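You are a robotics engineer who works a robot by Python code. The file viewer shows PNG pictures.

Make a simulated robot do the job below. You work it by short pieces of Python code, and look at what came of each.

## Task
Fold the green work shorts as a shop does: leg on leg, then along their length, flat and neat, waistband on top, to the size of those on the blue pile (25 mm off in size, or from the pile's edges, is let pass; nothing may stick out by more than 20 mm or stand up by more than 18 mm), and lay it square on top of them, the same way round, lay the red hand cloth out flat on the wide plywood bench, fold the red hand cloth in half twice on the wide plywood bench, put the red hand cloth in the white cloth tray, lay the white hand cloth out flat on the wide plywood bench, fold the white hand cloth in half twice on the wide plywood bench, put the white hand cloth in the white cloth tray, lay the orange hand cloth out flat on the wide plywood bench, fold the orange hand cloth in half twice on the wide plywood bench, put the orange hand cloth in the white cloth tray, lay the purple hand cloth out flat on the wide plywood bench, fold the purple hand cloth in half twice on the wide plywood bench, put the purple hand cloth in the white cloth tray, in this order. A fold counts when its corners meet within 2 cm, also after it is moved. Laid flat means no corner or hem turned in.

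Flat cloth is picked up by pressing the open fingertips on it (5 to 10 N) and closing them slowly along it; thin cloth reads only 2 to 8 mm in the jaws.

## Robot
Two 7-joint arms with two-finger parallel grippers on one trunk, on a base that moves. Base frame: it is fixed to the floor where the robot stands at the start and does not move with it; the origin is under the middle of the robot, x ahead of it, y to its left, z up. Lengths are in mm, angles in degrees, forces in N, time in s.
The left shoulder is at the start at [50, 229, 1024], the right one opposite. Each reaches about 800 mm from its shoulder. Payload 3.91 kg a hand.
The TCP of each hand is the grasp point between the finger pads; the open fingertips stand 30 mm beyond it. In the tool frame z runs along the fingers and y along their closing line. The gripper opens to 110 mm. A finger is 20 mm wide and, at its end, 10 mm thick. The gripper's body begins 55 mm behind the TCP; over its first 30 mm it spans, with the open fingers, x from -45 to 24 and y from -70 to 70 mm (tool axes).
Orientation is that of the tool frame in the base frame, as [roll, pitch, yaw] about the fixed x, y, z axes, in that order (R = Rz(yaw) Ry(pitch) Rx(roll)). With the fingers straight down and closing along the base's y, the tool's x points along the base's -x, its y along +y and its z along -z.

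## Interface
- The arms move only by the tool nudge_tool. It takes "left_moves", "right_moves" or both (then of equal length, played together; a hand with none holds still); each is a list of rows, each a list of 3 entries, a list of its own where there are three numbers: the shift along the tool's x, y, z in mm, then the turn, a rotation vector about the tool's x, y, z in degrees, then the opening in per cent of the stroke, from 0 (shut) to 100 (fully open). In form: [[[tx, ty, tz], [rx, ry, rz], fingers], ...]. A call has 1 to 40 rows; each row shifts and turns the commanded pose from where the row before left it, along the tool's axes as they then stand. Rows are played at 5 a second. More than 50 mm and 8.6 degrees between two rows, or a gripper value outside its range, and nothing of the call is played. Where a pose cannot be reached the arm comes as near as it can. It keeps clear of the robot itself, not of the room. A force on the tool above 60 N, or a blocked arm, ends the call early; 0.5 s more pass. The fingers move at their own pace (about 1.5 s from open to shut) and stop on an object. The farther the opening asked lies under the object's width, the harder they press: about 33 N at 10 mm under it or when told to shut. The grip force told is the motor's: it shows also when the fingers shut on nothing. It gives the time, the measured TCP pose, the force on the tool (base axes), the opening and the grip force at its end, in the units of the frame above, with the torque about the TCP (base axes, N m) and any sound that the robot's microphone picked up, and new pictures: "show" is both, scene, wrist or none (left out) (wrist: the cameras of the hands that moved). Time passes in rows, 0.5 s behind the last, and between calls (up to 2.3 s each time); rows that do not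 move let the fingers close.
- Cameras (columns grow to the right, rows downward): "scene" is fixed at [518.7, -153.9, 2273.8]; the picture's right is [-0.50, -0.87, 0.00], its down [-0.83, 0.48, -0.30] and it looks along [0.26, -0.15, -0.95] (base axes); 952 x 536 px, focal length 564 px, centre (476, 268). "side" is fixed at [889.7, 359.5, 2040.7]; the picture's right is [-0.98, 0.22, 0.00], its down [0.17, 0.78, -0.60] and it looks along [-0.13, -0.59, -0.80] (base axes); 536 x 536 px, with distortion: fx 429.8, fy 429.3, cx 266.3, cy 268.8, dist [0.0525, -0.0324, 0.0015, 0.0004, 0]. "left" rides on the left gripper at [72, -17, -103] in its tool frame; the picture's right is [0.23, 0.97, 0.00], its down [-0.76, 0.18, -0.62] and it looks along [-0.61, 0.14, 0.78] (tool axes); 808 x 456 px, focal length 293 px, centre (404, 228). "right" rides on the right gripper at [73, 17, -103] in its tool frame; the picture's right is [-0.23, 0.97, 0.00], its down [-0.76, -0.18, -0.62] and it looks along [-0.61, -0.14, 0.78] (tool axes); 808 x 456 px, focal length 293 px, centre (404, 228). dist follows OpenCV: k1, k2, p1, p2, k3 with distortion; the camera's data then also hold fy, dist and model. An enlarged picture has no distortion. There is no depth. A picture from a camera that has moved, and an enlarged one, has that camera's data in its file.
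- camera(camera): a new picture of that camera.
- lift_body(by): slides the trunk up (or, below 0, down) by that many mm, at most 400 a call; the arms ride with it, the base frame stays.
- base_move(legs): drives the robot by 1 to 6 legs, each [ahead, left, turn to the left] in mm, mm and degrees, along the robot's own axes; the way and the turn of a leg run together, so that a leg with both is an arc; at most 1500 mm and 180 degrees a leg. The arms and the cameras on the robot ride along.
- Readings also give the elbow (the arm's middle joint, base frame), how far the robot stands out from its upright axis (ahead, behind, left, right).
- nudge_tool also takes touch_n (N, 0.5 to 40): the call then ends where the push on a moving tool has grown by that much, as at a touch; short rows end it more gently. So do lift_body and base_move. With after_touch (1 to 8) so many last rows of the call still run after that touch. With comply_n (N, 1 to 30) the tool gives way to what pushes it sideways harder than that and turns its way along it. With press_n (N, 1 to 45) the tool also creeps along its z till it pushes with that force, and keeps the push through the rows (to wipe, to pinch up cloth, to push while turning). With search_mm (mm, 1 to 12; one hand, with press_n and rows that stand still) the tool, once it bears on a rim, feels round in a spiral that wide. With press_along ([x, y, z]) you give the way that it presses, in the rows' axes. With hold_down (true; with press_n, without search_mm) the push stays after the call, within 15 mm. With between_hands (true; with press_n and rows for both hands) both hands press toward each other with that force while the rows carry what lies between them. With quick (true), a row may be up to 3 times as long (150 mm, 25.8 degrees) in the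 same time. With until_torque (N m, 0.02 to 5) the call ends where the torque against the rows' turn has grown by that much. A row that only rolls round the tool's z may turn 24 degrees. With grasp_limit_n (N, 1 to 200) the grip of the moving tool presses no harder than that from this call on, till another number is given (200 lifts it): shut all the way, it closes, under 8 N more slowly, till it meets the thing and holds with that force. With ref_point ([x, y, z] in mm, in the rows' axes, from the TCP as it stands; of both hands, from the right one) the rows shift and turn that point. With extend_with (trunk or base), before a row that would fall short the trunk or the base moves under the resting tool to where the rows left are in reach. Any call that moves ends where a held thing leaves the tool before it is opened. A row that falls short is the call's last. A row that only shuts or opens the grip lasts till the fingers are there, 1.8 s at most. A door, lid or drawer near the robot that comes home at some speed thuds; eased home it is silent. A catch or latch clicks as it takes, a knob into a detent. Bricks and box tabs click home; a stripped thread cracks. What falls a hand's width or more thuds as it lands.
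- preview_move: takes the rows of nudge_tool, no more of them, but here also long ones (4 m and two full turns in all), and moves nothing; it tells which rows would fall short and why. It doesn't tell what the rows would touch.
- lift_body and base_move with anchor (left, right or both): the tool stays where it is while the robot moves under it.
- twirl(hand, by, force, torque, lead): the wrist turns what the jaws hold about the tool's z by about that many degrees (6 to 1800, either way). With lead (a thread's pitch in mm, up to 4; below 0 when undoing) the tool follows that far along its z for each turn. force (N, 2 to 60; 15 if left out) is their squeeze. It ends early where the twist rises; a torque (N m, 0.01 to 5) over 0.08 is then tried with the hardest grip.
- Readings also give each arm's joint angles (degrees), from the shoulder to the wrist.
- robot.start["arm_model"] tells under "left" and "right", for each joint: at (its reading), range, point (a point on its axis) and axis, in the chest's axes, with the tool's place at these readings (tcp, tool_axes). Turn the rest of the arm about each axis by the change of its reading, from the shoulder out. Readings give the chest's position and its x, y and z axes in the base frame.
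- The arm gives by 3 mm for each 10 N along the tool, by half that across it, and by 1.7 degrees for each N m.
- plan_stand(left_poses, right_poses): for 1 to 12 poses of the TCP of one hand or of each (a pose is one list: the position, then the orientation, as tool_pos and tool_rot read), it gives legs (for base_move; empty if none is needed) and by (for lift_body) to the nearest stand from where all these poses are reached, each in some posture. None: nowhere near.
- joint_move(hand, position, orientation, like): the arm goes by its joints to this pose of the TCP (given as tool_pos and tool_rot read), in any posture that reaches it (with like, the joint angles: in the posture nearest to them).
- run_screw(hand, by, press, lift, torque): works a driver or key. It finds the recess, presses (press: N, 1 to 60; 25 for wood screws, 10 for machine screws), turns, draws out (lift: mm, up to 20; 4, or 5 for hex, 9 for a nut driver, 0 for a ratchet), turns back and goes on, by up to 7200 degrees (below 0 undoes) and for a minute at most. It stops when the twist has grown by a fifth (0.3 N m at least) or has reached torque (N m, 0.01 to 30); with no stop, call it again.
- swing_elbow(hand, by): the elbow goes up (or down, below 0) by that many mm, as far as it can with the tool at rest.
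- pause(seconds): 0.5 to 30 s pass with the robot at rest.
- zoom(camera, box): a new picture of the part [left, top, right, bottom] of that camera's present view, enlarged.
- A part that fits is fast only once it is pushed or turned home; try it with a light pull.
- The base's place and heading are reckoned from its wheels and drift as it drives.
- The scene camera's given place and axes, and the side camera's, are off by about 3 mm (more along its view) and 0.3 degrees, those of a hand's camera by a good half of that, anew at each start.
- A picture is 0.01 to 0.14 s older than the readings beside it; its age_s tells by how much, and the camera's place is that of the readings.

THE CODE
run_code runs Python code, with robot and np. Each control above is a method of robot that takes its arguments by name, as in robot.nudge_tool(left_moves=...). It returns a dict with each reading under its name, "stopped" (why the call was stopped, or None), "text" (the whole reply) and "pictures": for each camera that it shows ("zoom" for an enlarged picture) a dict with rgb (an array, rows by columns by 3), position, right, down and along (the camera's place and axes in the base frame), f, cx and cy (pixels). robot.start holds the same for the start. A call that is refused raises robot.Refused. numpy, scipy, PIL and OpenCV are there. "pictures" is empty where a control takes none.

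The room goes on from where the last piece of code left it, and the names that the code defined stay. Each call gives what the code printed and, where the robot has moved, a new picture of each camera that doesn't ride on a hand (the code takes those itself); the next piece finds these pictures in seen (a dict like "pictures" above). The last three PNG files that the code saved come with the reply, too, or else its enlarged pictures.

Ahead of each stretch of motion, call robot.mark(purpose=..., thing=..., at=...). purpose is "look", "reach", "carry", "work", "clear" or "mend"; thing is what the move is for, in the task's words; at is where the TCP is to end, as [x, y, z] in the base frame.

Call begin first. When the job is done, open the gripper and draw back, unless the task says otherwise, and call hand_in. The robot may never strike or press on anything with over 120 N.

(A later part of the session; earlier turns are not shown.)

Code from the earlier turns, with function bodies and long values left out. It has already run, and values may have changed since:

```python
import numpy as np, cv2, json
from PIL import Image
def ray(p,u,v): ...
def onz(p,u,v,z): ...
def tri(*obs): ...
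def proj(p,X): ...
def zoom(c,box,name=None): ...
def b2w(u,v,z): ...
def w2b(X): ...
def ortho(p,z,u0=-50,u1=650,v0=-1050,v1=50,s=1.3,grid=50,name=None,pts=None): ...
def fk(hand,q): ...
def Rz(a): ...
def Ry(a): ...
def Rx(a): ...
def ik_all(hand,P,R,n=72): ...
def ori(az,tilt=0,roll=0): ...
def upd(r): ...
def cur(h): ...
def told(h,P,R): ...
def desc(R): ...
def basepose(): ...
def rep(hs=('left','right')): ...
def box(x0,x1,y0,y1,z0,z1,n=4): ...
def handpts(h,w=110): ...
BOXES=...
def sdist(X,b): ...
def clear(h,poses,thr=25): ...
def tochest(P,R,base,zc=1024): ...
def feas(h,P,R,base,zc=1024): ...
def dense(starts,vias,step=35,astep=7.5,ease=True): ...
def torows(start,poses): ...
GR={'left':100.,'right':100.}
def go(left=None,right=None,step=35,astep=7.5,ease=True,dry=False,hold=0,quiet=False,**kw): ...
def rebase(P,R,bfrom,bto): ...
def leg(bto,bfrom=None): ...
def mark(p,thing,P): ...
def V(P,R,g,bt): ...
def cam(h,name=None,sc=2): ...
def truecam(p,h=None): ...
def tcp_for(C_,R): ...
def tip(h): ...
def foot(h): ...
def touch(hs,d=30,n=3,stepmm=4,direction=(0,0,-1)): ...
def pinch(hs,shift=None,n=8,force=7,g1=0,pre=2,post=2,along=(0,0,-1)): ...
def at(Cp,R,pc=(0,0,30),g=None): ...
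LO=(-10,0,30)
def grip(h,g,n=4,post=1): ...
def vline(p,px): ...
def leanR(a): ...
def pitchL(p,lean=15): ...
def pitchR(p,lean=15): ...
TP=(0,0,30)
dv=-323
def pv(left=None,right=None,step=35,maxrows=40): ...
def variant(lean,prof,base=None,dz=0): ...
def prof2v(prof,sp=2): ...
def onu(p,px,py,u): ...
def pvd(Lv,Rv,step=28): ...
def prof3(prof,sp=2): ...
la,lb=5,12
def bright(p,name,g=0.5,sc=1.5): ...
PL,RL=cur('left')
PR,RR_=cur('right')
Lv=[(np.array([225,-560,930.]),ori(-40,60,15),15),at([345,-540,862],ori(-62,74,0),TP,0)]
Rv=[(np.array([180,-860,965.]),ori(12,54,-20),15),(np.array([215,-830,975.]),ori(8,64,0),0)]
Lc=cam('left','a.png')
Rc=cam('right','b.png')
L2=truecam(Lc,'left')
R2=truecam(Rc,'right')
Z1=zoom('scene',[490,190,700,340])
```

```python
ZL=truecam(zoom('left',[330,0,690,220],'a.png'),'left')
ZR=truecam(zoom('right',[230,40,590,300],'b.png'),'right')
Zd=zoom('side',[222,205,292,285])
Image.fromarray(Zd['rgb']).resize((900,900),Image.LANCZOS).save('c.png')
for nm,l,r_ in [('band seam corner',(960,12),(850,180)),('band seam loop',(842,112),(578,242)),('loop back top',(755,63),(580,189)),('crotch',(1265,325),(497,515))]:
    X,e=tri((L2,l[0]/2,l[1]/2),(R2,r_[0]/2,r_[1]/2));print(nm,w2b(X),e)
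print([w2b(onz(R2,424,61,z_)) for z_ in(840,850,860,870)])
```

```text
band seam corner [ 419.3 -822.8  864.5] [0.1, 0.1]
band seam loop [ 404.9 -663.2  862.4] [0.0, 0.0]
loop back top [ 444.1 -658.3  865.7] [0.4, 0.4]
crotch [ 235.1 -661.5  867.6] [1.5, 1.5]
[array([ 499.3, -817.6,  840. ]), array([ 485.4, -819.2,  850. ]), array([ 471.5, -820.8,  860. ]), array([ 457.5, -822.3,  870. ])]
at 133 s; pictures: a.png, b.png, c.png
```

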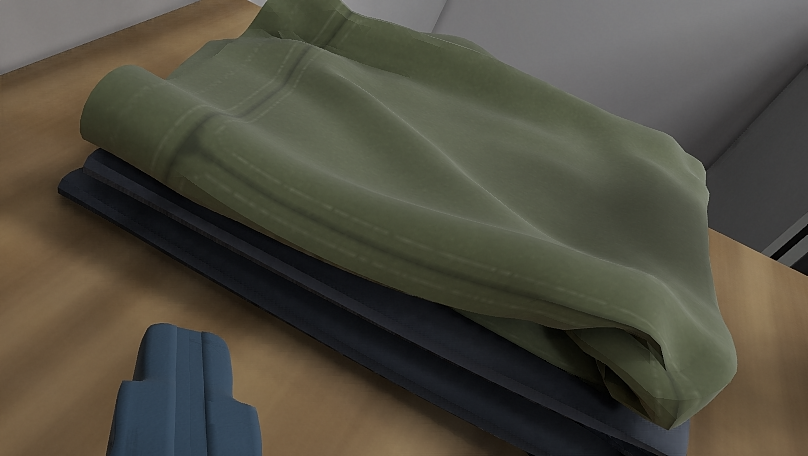

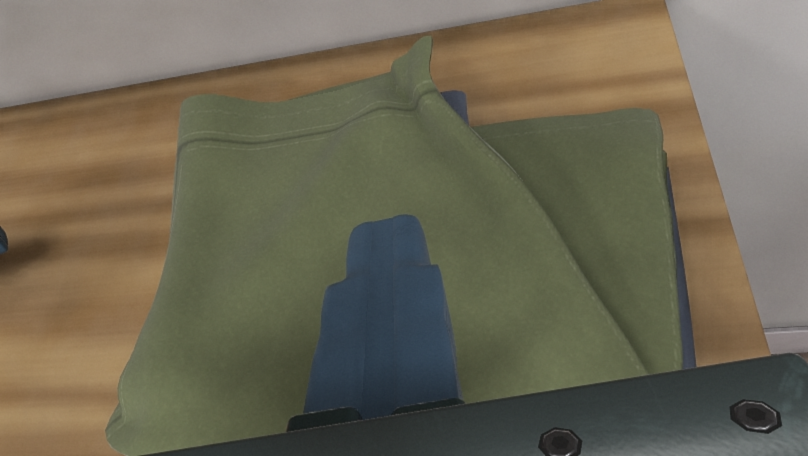

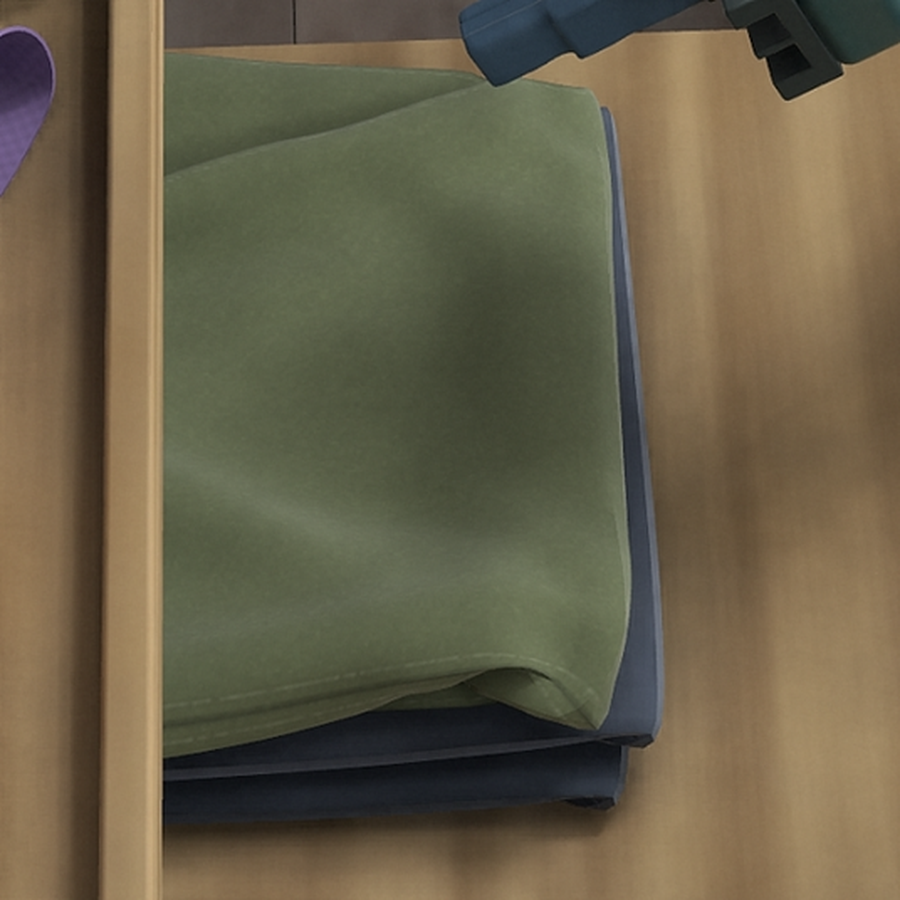

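```python
RLp=ori(-33,53);RRp=ori(12,53)
Lv=[at([400,-620,895],ori(-42,60),LO,0),at([428,-657,880],RLp,LO,0),at([428,-657,848],RLp,LO,0)]
Rv=[at([370,-800,900],ori(10,60),LO,0),at([436,-785,880],RRp,LO,0),at([438,-785,852],RRp,LO,0)]
go(Lv,Rv,step=[30,25,15],dry=True)
mark('work','green work shorts',Lv[-1][0])
go(Lv,Rv,step=[30,25,15])
def press(h,force,n=6,shift=None,pre=0,post=0,along=(0,0,-1),**kw):
    P,R=cur(h);s=np.zeros(3) if shift is None else R.T@np.array(shift,float)/n
    z0=[[0,0,0],[0,0,0],GR[h]]
    r=upd(robot.nudge_tool(**{h+'_moves':[z0]*pre+[[s.round(3).tolist(),[0,0,0],GR[h]]]*n+[z0]*post},press_n=force,press_along=(R.T@np.array(along,float)).round(4).tolist(),**kw))
    P,R=cur(h);print(h,'low edge',P+R@LO,{k:r[k] for k in r if k not in robot.start and 'allow' not in k});return r
r=press('left',12,n=7,hold_down=True)
Lc=cam('left','a.png');Rc=cam('right','b.png')
```

```text
rows 12 {'left': {('fing', 'pile'): (23, 11)}, 'right': {}}
every row is in reach
{"left joints allow a turn about the tool's z of": [260.0, -150.0], "right joints allow a turn about the tool's z of": [190.0, -210.0]}
t 135.8 stopped None base [-242.1 -499.2  -10.4] chest z 1022.2
  left [ 413.3 -647.6  874.4] [-33.1  53.3  -0.1] w 0.0 gf 26.4 F [-0.9 -0.2 -1.6] q [  95.   13. -104.   72. -126.   40.   60.] elb [ 163. -288. 1043.]
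  right [ 420.9 -788.1  878.1] [12.  53.3 -0.2] w 0.0 gf 25.7 F [-0.3  0.   0.5] q [  89.   36.  -94.   75. -113.   36.   30.] elb [  -1. -945. 1016.]
left low edge [ 428.1 -657.   836.6] {'left_mean force': [-1.53, 1.85, 5.63], 'left_still pressing with': 12, 'right_mean force': [-0.11, 0.05, 0.44]}
at 138 s; pictures: scene, side, a.png, b.png
```

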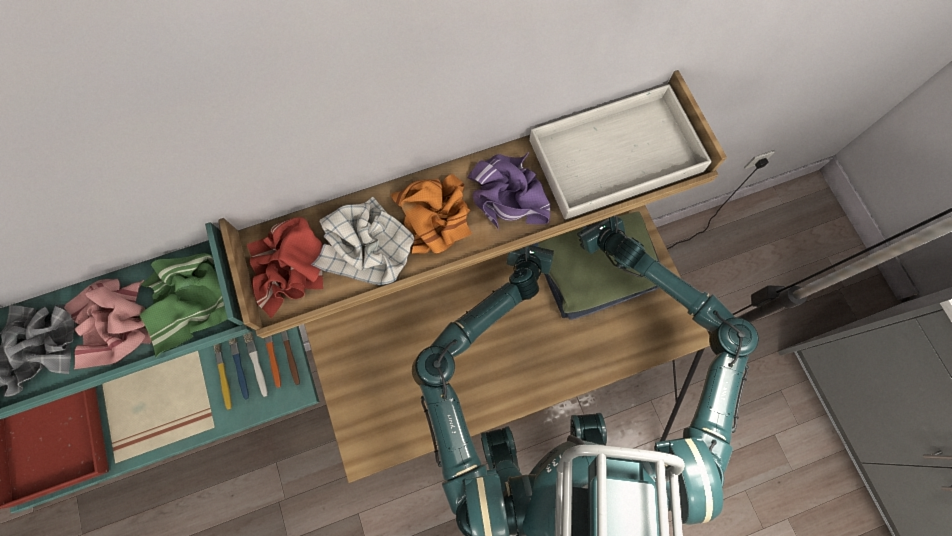

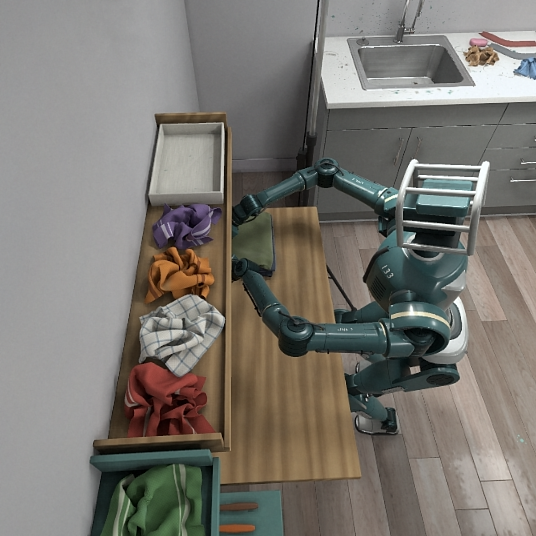

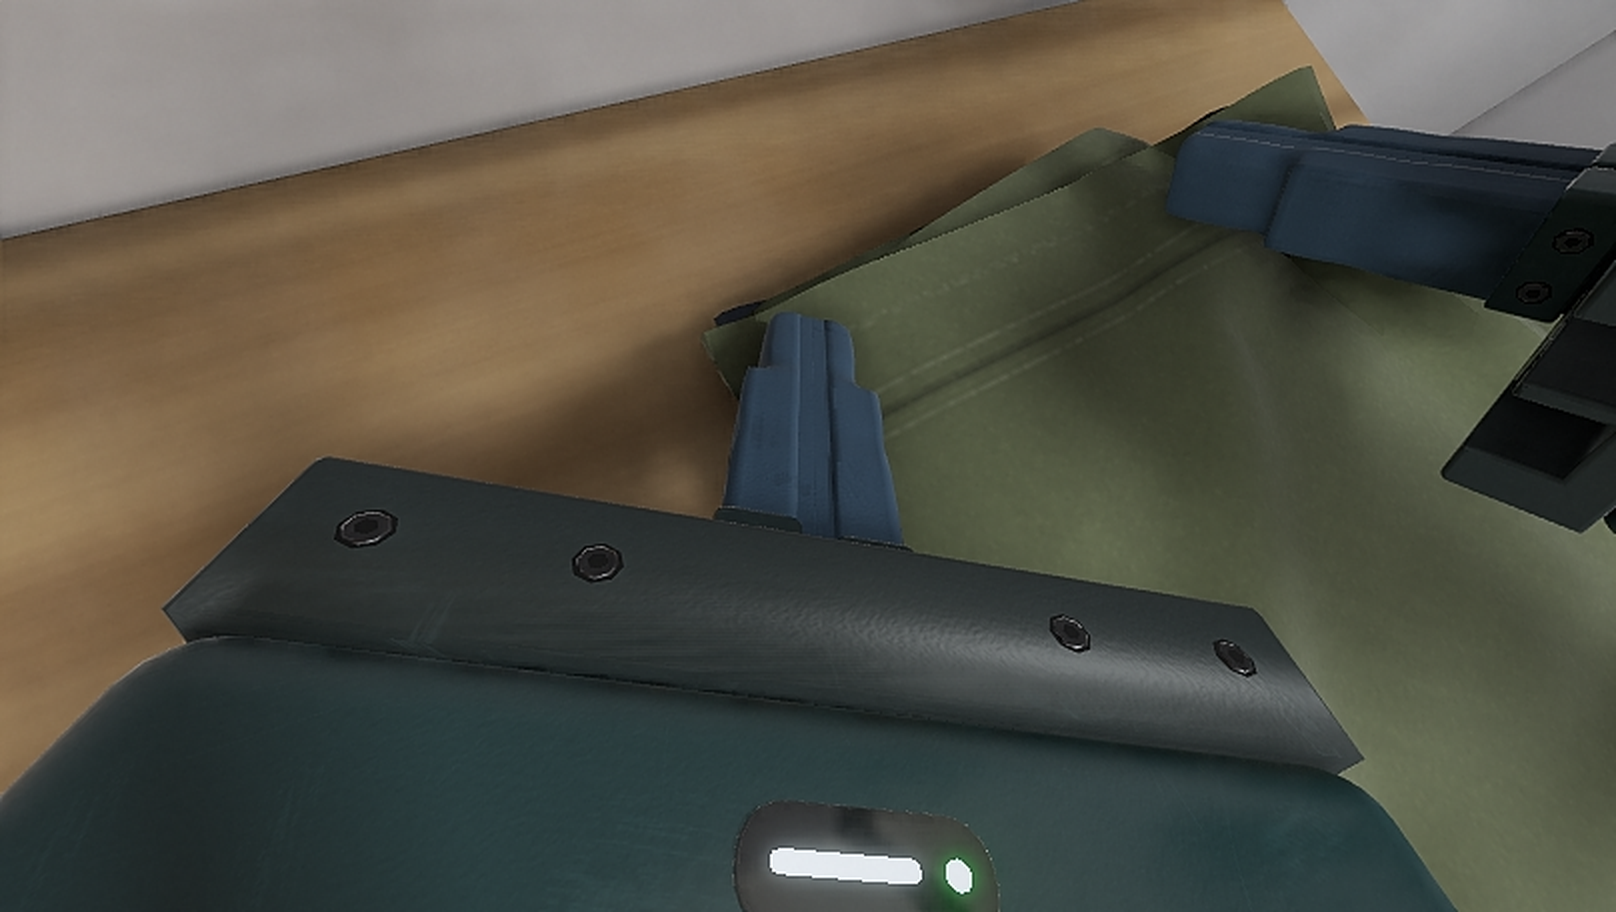

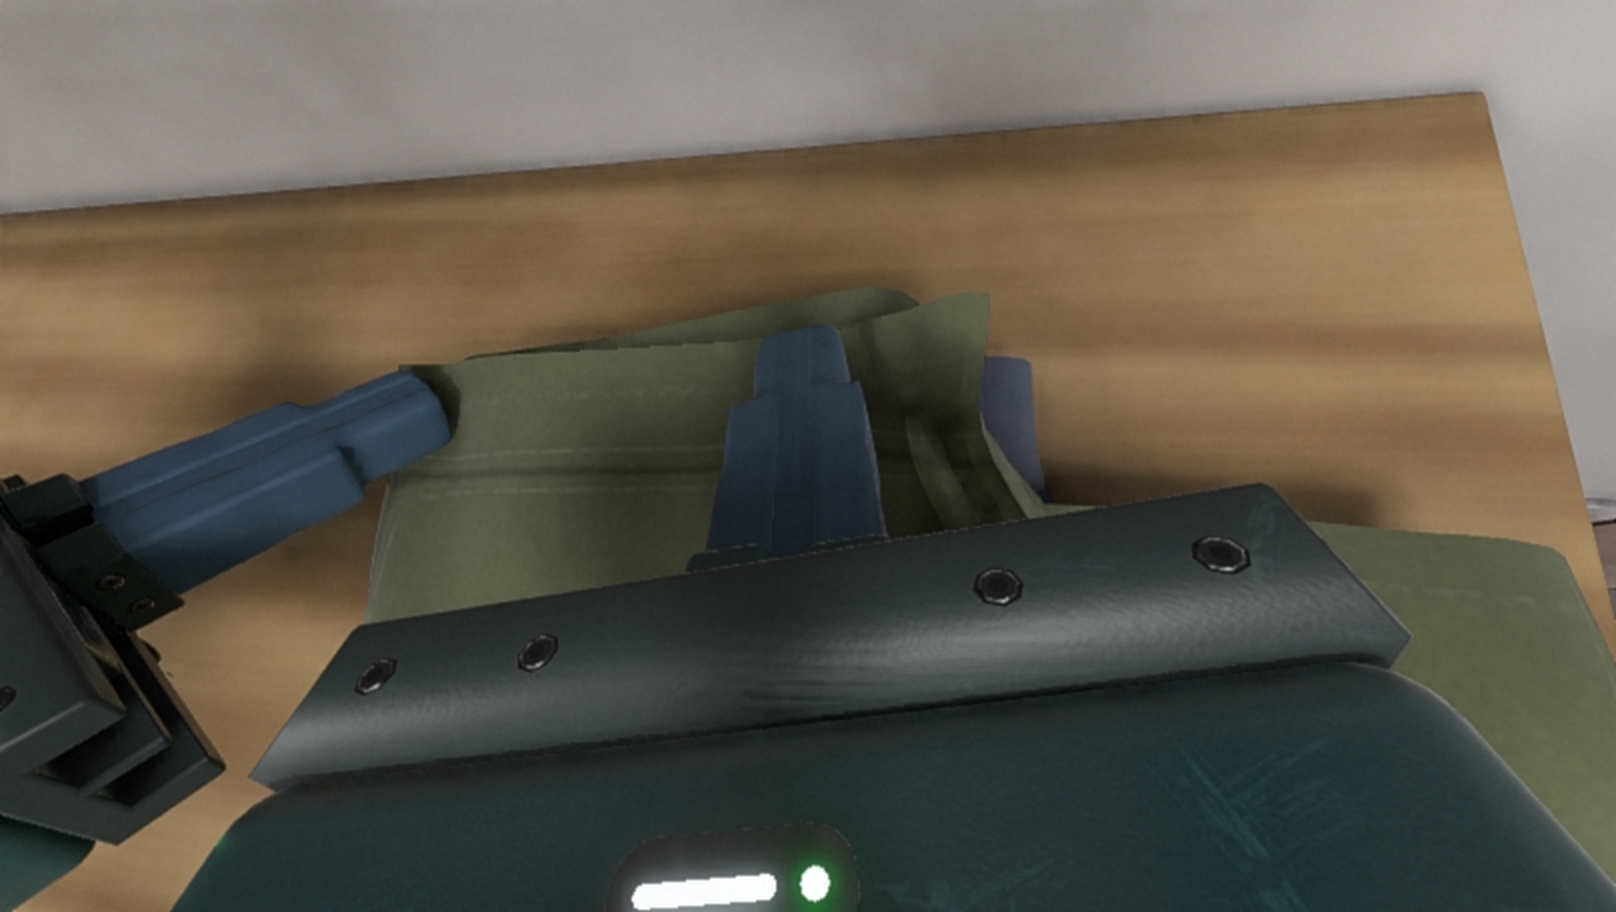

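```python
import time
rep()
```

```text
t 137.3 stopped None base [-242.1 -499.2  -10.4] chest z 1022.3
  left [ 412.6 -646.9  862.3] [-33.1  54.2  -0. ] w 0.0 gf 25.1 F [-1.9  3.  11.1] q [  93.   13. -104.   72. -130.   40.   62.] elb [ 164. -287. 1033.]
  right [ 420.  -787.6  879.2] [11.9 53.4 -0.3] w 0.0 gf 25.5 F [-0.1 -0.   0.1] q [  89.   36.  -94.   76. -113.   36.   30.] elb [  -1. -945. 1016.]
at 138 s; pictures: none, as the robot has not moved
```

```python
print(BOXES)
pr=cam('right','r.png');pl=cam('left','l.png')
```

```text
{'shelf': ([320, -1015, 1140], [560, 12, 1170]), 'sideL': ([331, -2, 1140], [560, 12, 1230]), 'sideR': ([331, -1015, 1140], [560, -1000, 1230]), 'wall': ([556, -2000, 0], [700, 2000, 2500]), 'bench': ([0, -1000, 770], [560, 0, 800]), 'tealshelf': ([325, 25, 1130], [560, 800, 1230]), 'pole': ([15, -1172, 0], [60, -1127, 2000]), 'pile': ([191, -965, 800], [462, -651, 825]), 'tray': ([335, -980, 1155], [548, -640, 1216])}
at 138 s; pictures: r.png, l.png
```

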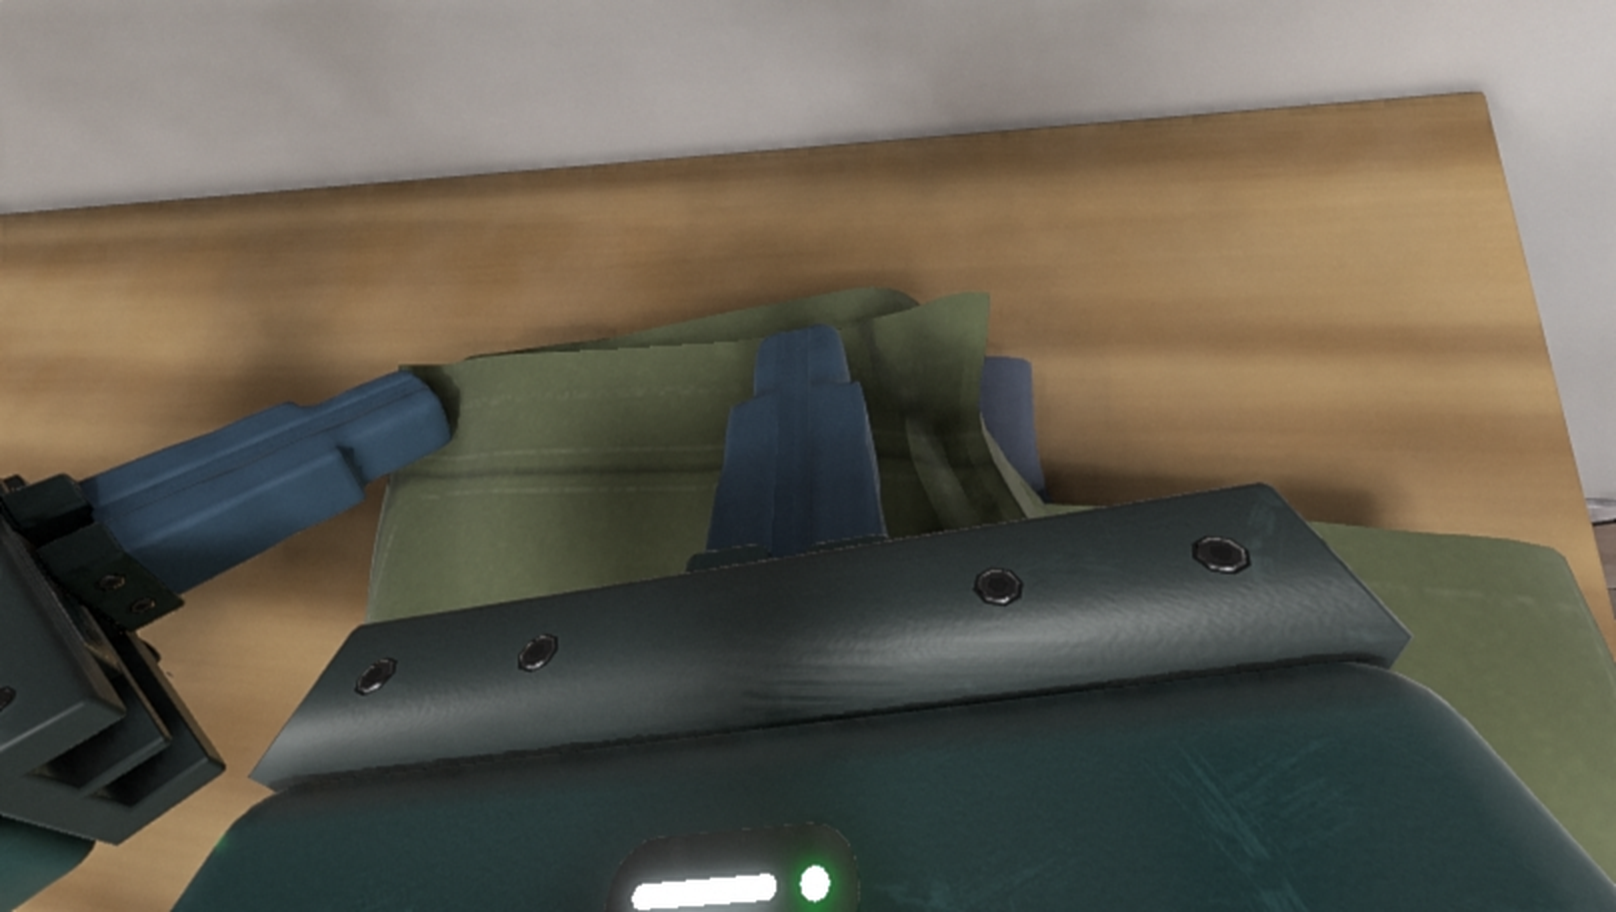

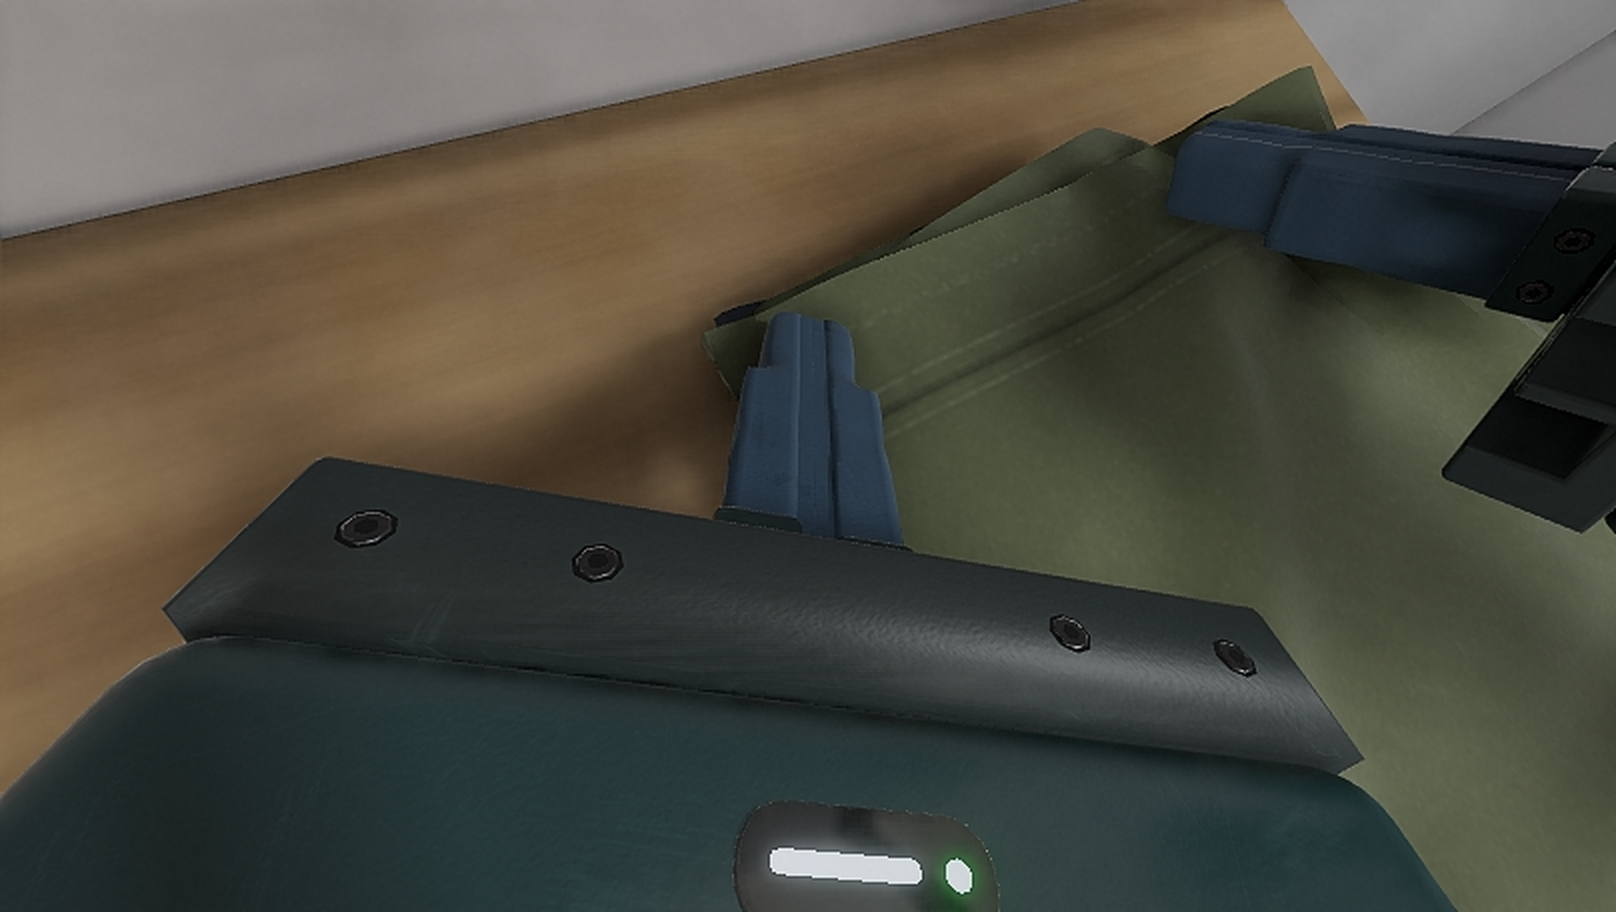

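```python
mark('work','green work shorts',(420,-845,862))
r=press('right',3,n=8,shift=[0,-55,0],pre=4,post=1)
rep()
pr=cam('right','r.png');pl=cam('left','l.png')
```

```text
right low edge [ 437.3 -839.3  839.1] {'left_still pressing with': 12}
t 140.9 stopped None base [-242.1 -499.2  -10.4] chest z 1022.2
  left [ 412.6 -647.1  862.1] [-33.1  54.3  -0. ] w 0.0 gf 25.7 F [-2.1  3.1 12.2] q [  93.   13. -104.   72. -130.   40.   62.] elb [ 164. -287. 1033.]
  right [ 419.6 -843.   865. ] [12.  53.4 -0.2] w 0.0 gf 25.1 F [0.  0.5 0.3] q [  86.   40.  -92.   71. -104.   32.   16.] elb [ -17. -960. 1006.]
at 141 s; pictures: scene, side, r.png, l.png
```

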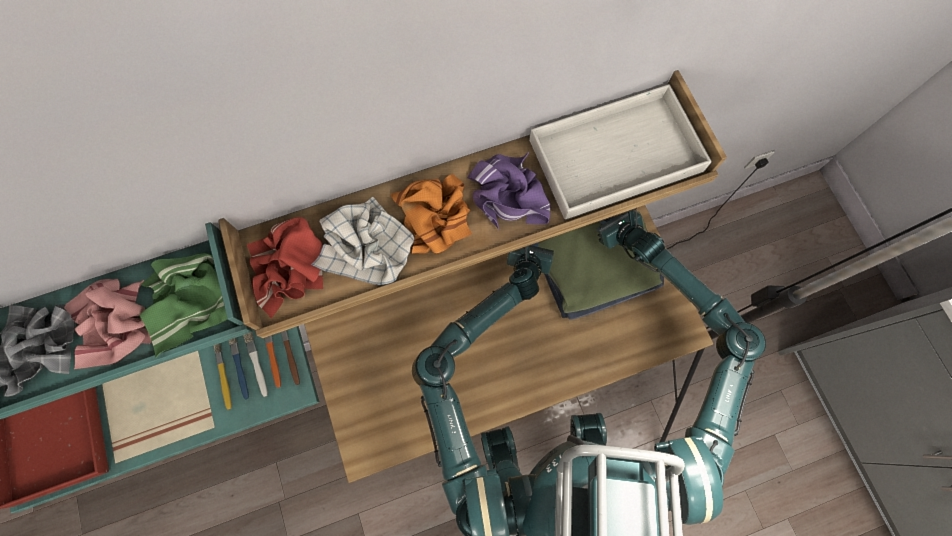

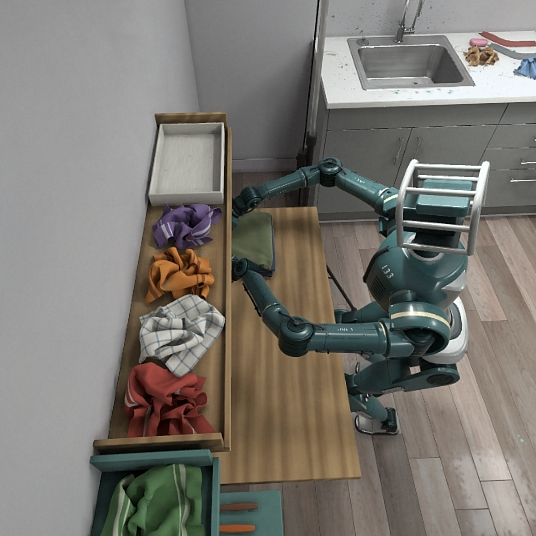

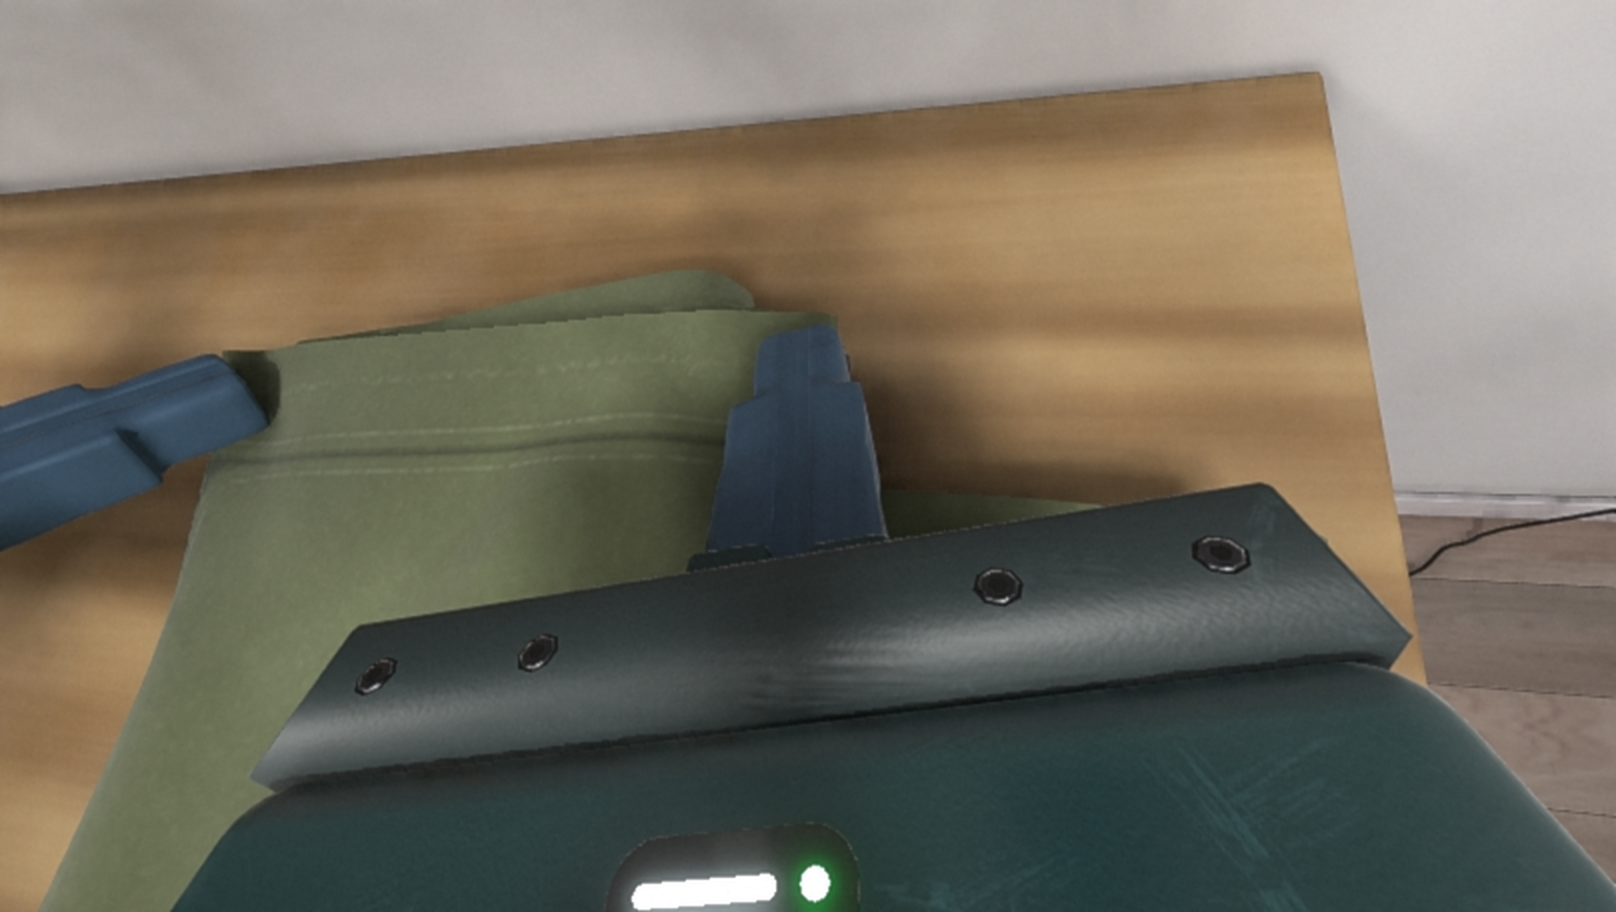

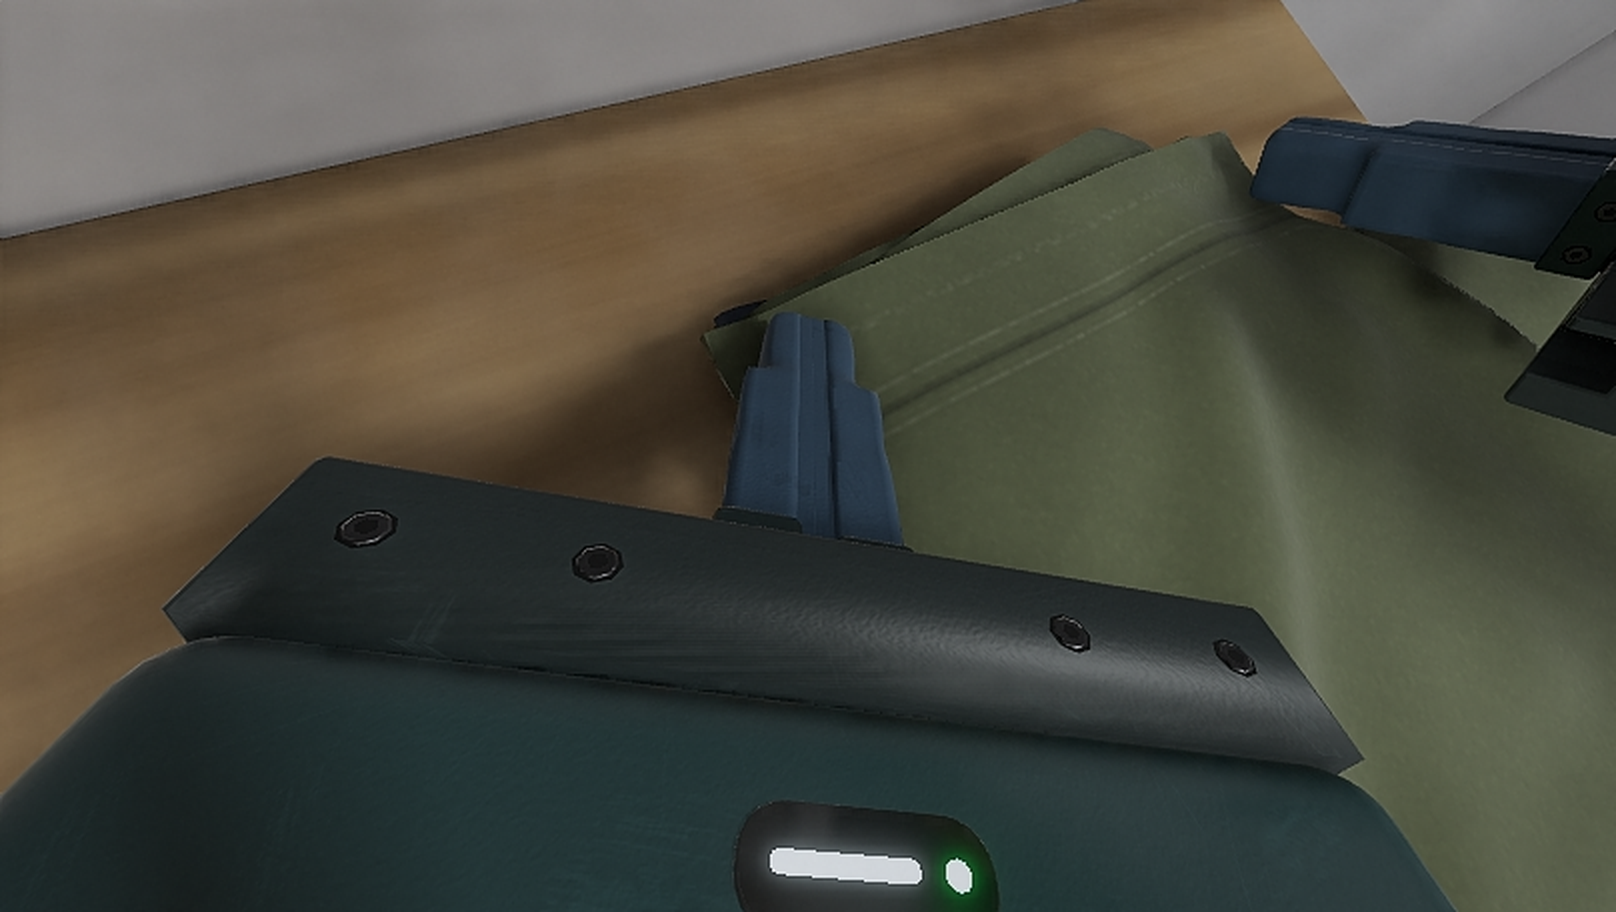

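```python
tl=truecam(pl,'left');tr=truecam(pr,'right')
def epi(pa,ua,va,pb,zs):
    return [(z,onz(pa,ua,va,z).round(),(proj(pb,onz(pa,ua,va,z))*2).round()) for z in zs]
for x in epi(tl,1215/2,133/2,tr,[840,845,850,855,860,865]): print(x)
for x in epi(tl,1105/2,128/2,tr,[830,835,840,845,850,855,860,865]): print(x)
zl=zoom('left',[480,30,700,160],'zl.png');zr=zoom('right',[280,110,480,220],'zr.png')
```

```text
(840, array([ 902., -737.,  840.]), array([810., 313.]))
(845, array([ 900., -729.,  845.]), array([777., 313.]))
(850, array([ 899., -720.,  850.]), array([742., 314.]))
(855, array([ 898., -712.,  855.]), array([706., 315.]))
(860, array([ 897., -704.,  860.]), array([667., 316.]))
(865, array([ 896., -695.,  865.]), array([627., 316.]))
(830, array([ 926., -712.,  830.]), array([727., 271.]))
(835, array([ 924., -705.,  835.]), array([701., 272.]))
(840, array([ 922., -698.,  840.]), array([673., 273.]))
(845, array([ 920., -691.,  845.]), array([644., 274.]))
(850, array([ 918., -684.,  850.]), array([613., 275.]))
(855, array([ 917., -677.,  855.]), array([580., 277.]))
(860, array([ 915., -670.,  860.]), array([546., 278.]))
(865, array([ 913., -663.,  865.]), array([510., 279.]))
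at 141 s; pictures: zl.png, zr.png
```

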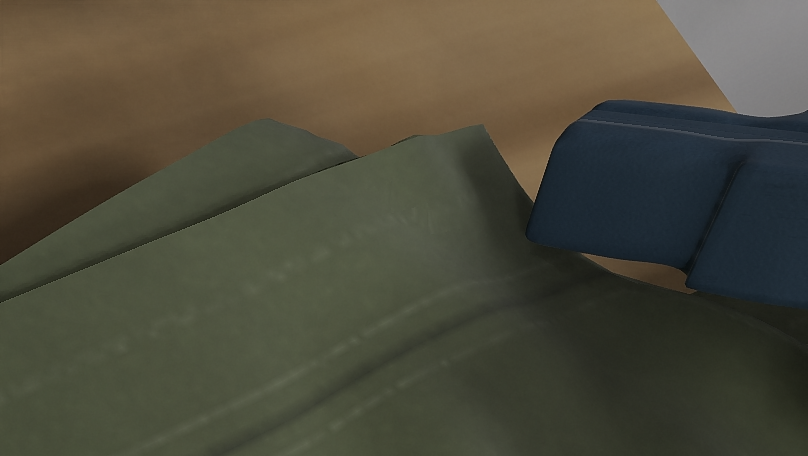

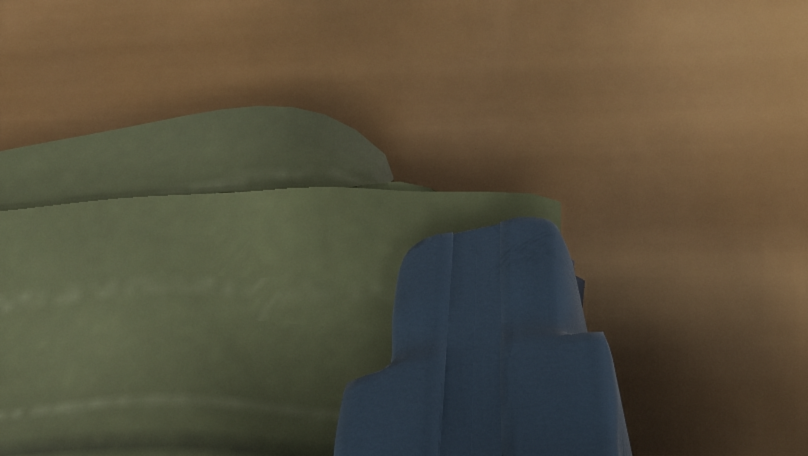

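```python
r=press('right',9,n=5)
Lv=[at((422,-657,875),ori(-33,53),LO),at((300,-655,890),ori(-40,50),LO),at((245,-668,882),ori(-45,48),LO)]
Rv=[at((432,-839,870),ori(12,53),LO),at((340,-835,915),ori(10,58),LO),((215,-830,975),ori(8,64),None)]
D=go(Lv,Rv,dry=True)
```

```text
right low edge [ 437.7 -838.9  834.7] {'left_mean force': [-0.86, 2.67, 11.23], 'left_still pressing with': 12, 'right_mean force': [-0.7, 0.22, 5.12]}
rows 10 {'left': {('fing', 'pile'): (25, 0)}, 'right': {('fing', 'pile'): (21, 0)}}
every row is in reach
at 142 s; pictures: scene, side
```

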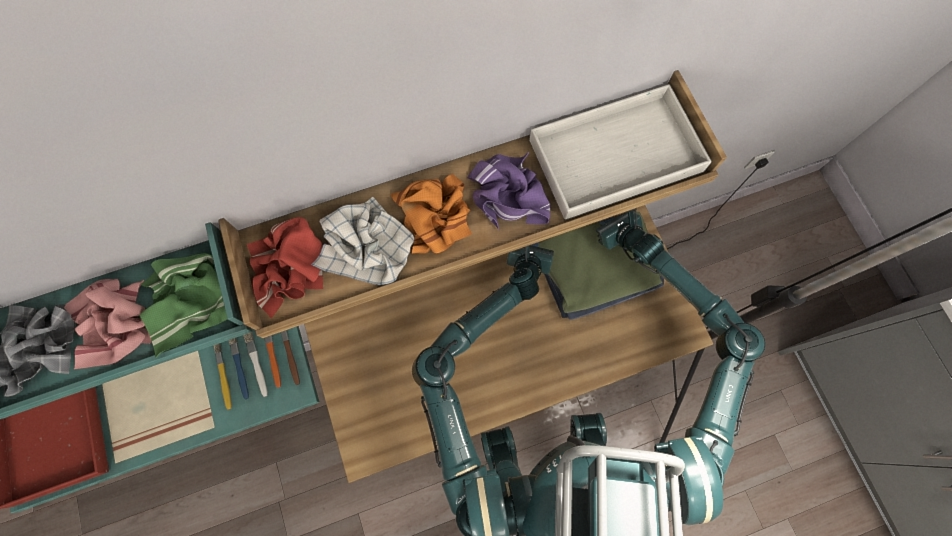

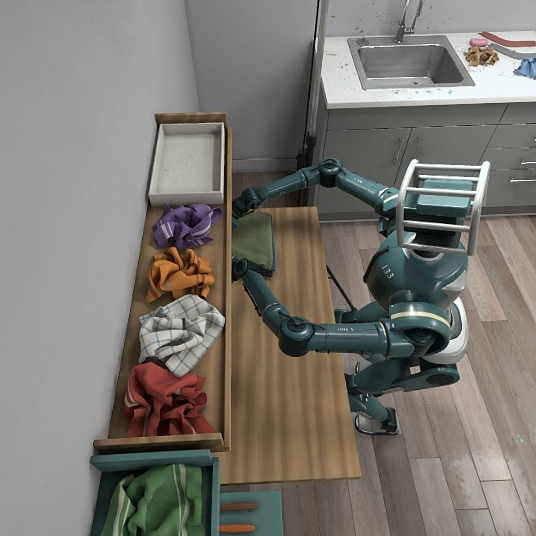

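```python
mark('reach','green work shorts',Lv[-1][0])
r=go(Lv,Rv)
pr=cam('right','r.png');pl=cam('left','l.png');ps=zoom('side',[215,190,305,290],'s.png')
```

```text
{"left joints allow a turn about the tool's z of": [310.0, -150.0], "right joints allow a turn about the tool's z of": [120.0, -230.0]}
t 144.8 stopped None base [-242.1 -499.2  -10.4] chest z 1021.0
  left [ 235.4 -658.3  903.2] [-45.5  47.   -0.5] w 0.0 gf 26.5 F [-0.7 -0.  -1.4] q [ 102.   19. -101.  107. -124.   55.   69.] elb [ 156. -253. 1082.]
  right [ 217.2 -829.1  971.1] [ 7.8 63.3 -0.2] w 0.0 gf 25.8 F [0.  0.3 0.1] q [  93.   75.  -86.  128. -130.   47.   52.] elb [ -184. -1041.  1028.]
at 145 s; pictures: scene, side, r.png, l.png, s.png
```

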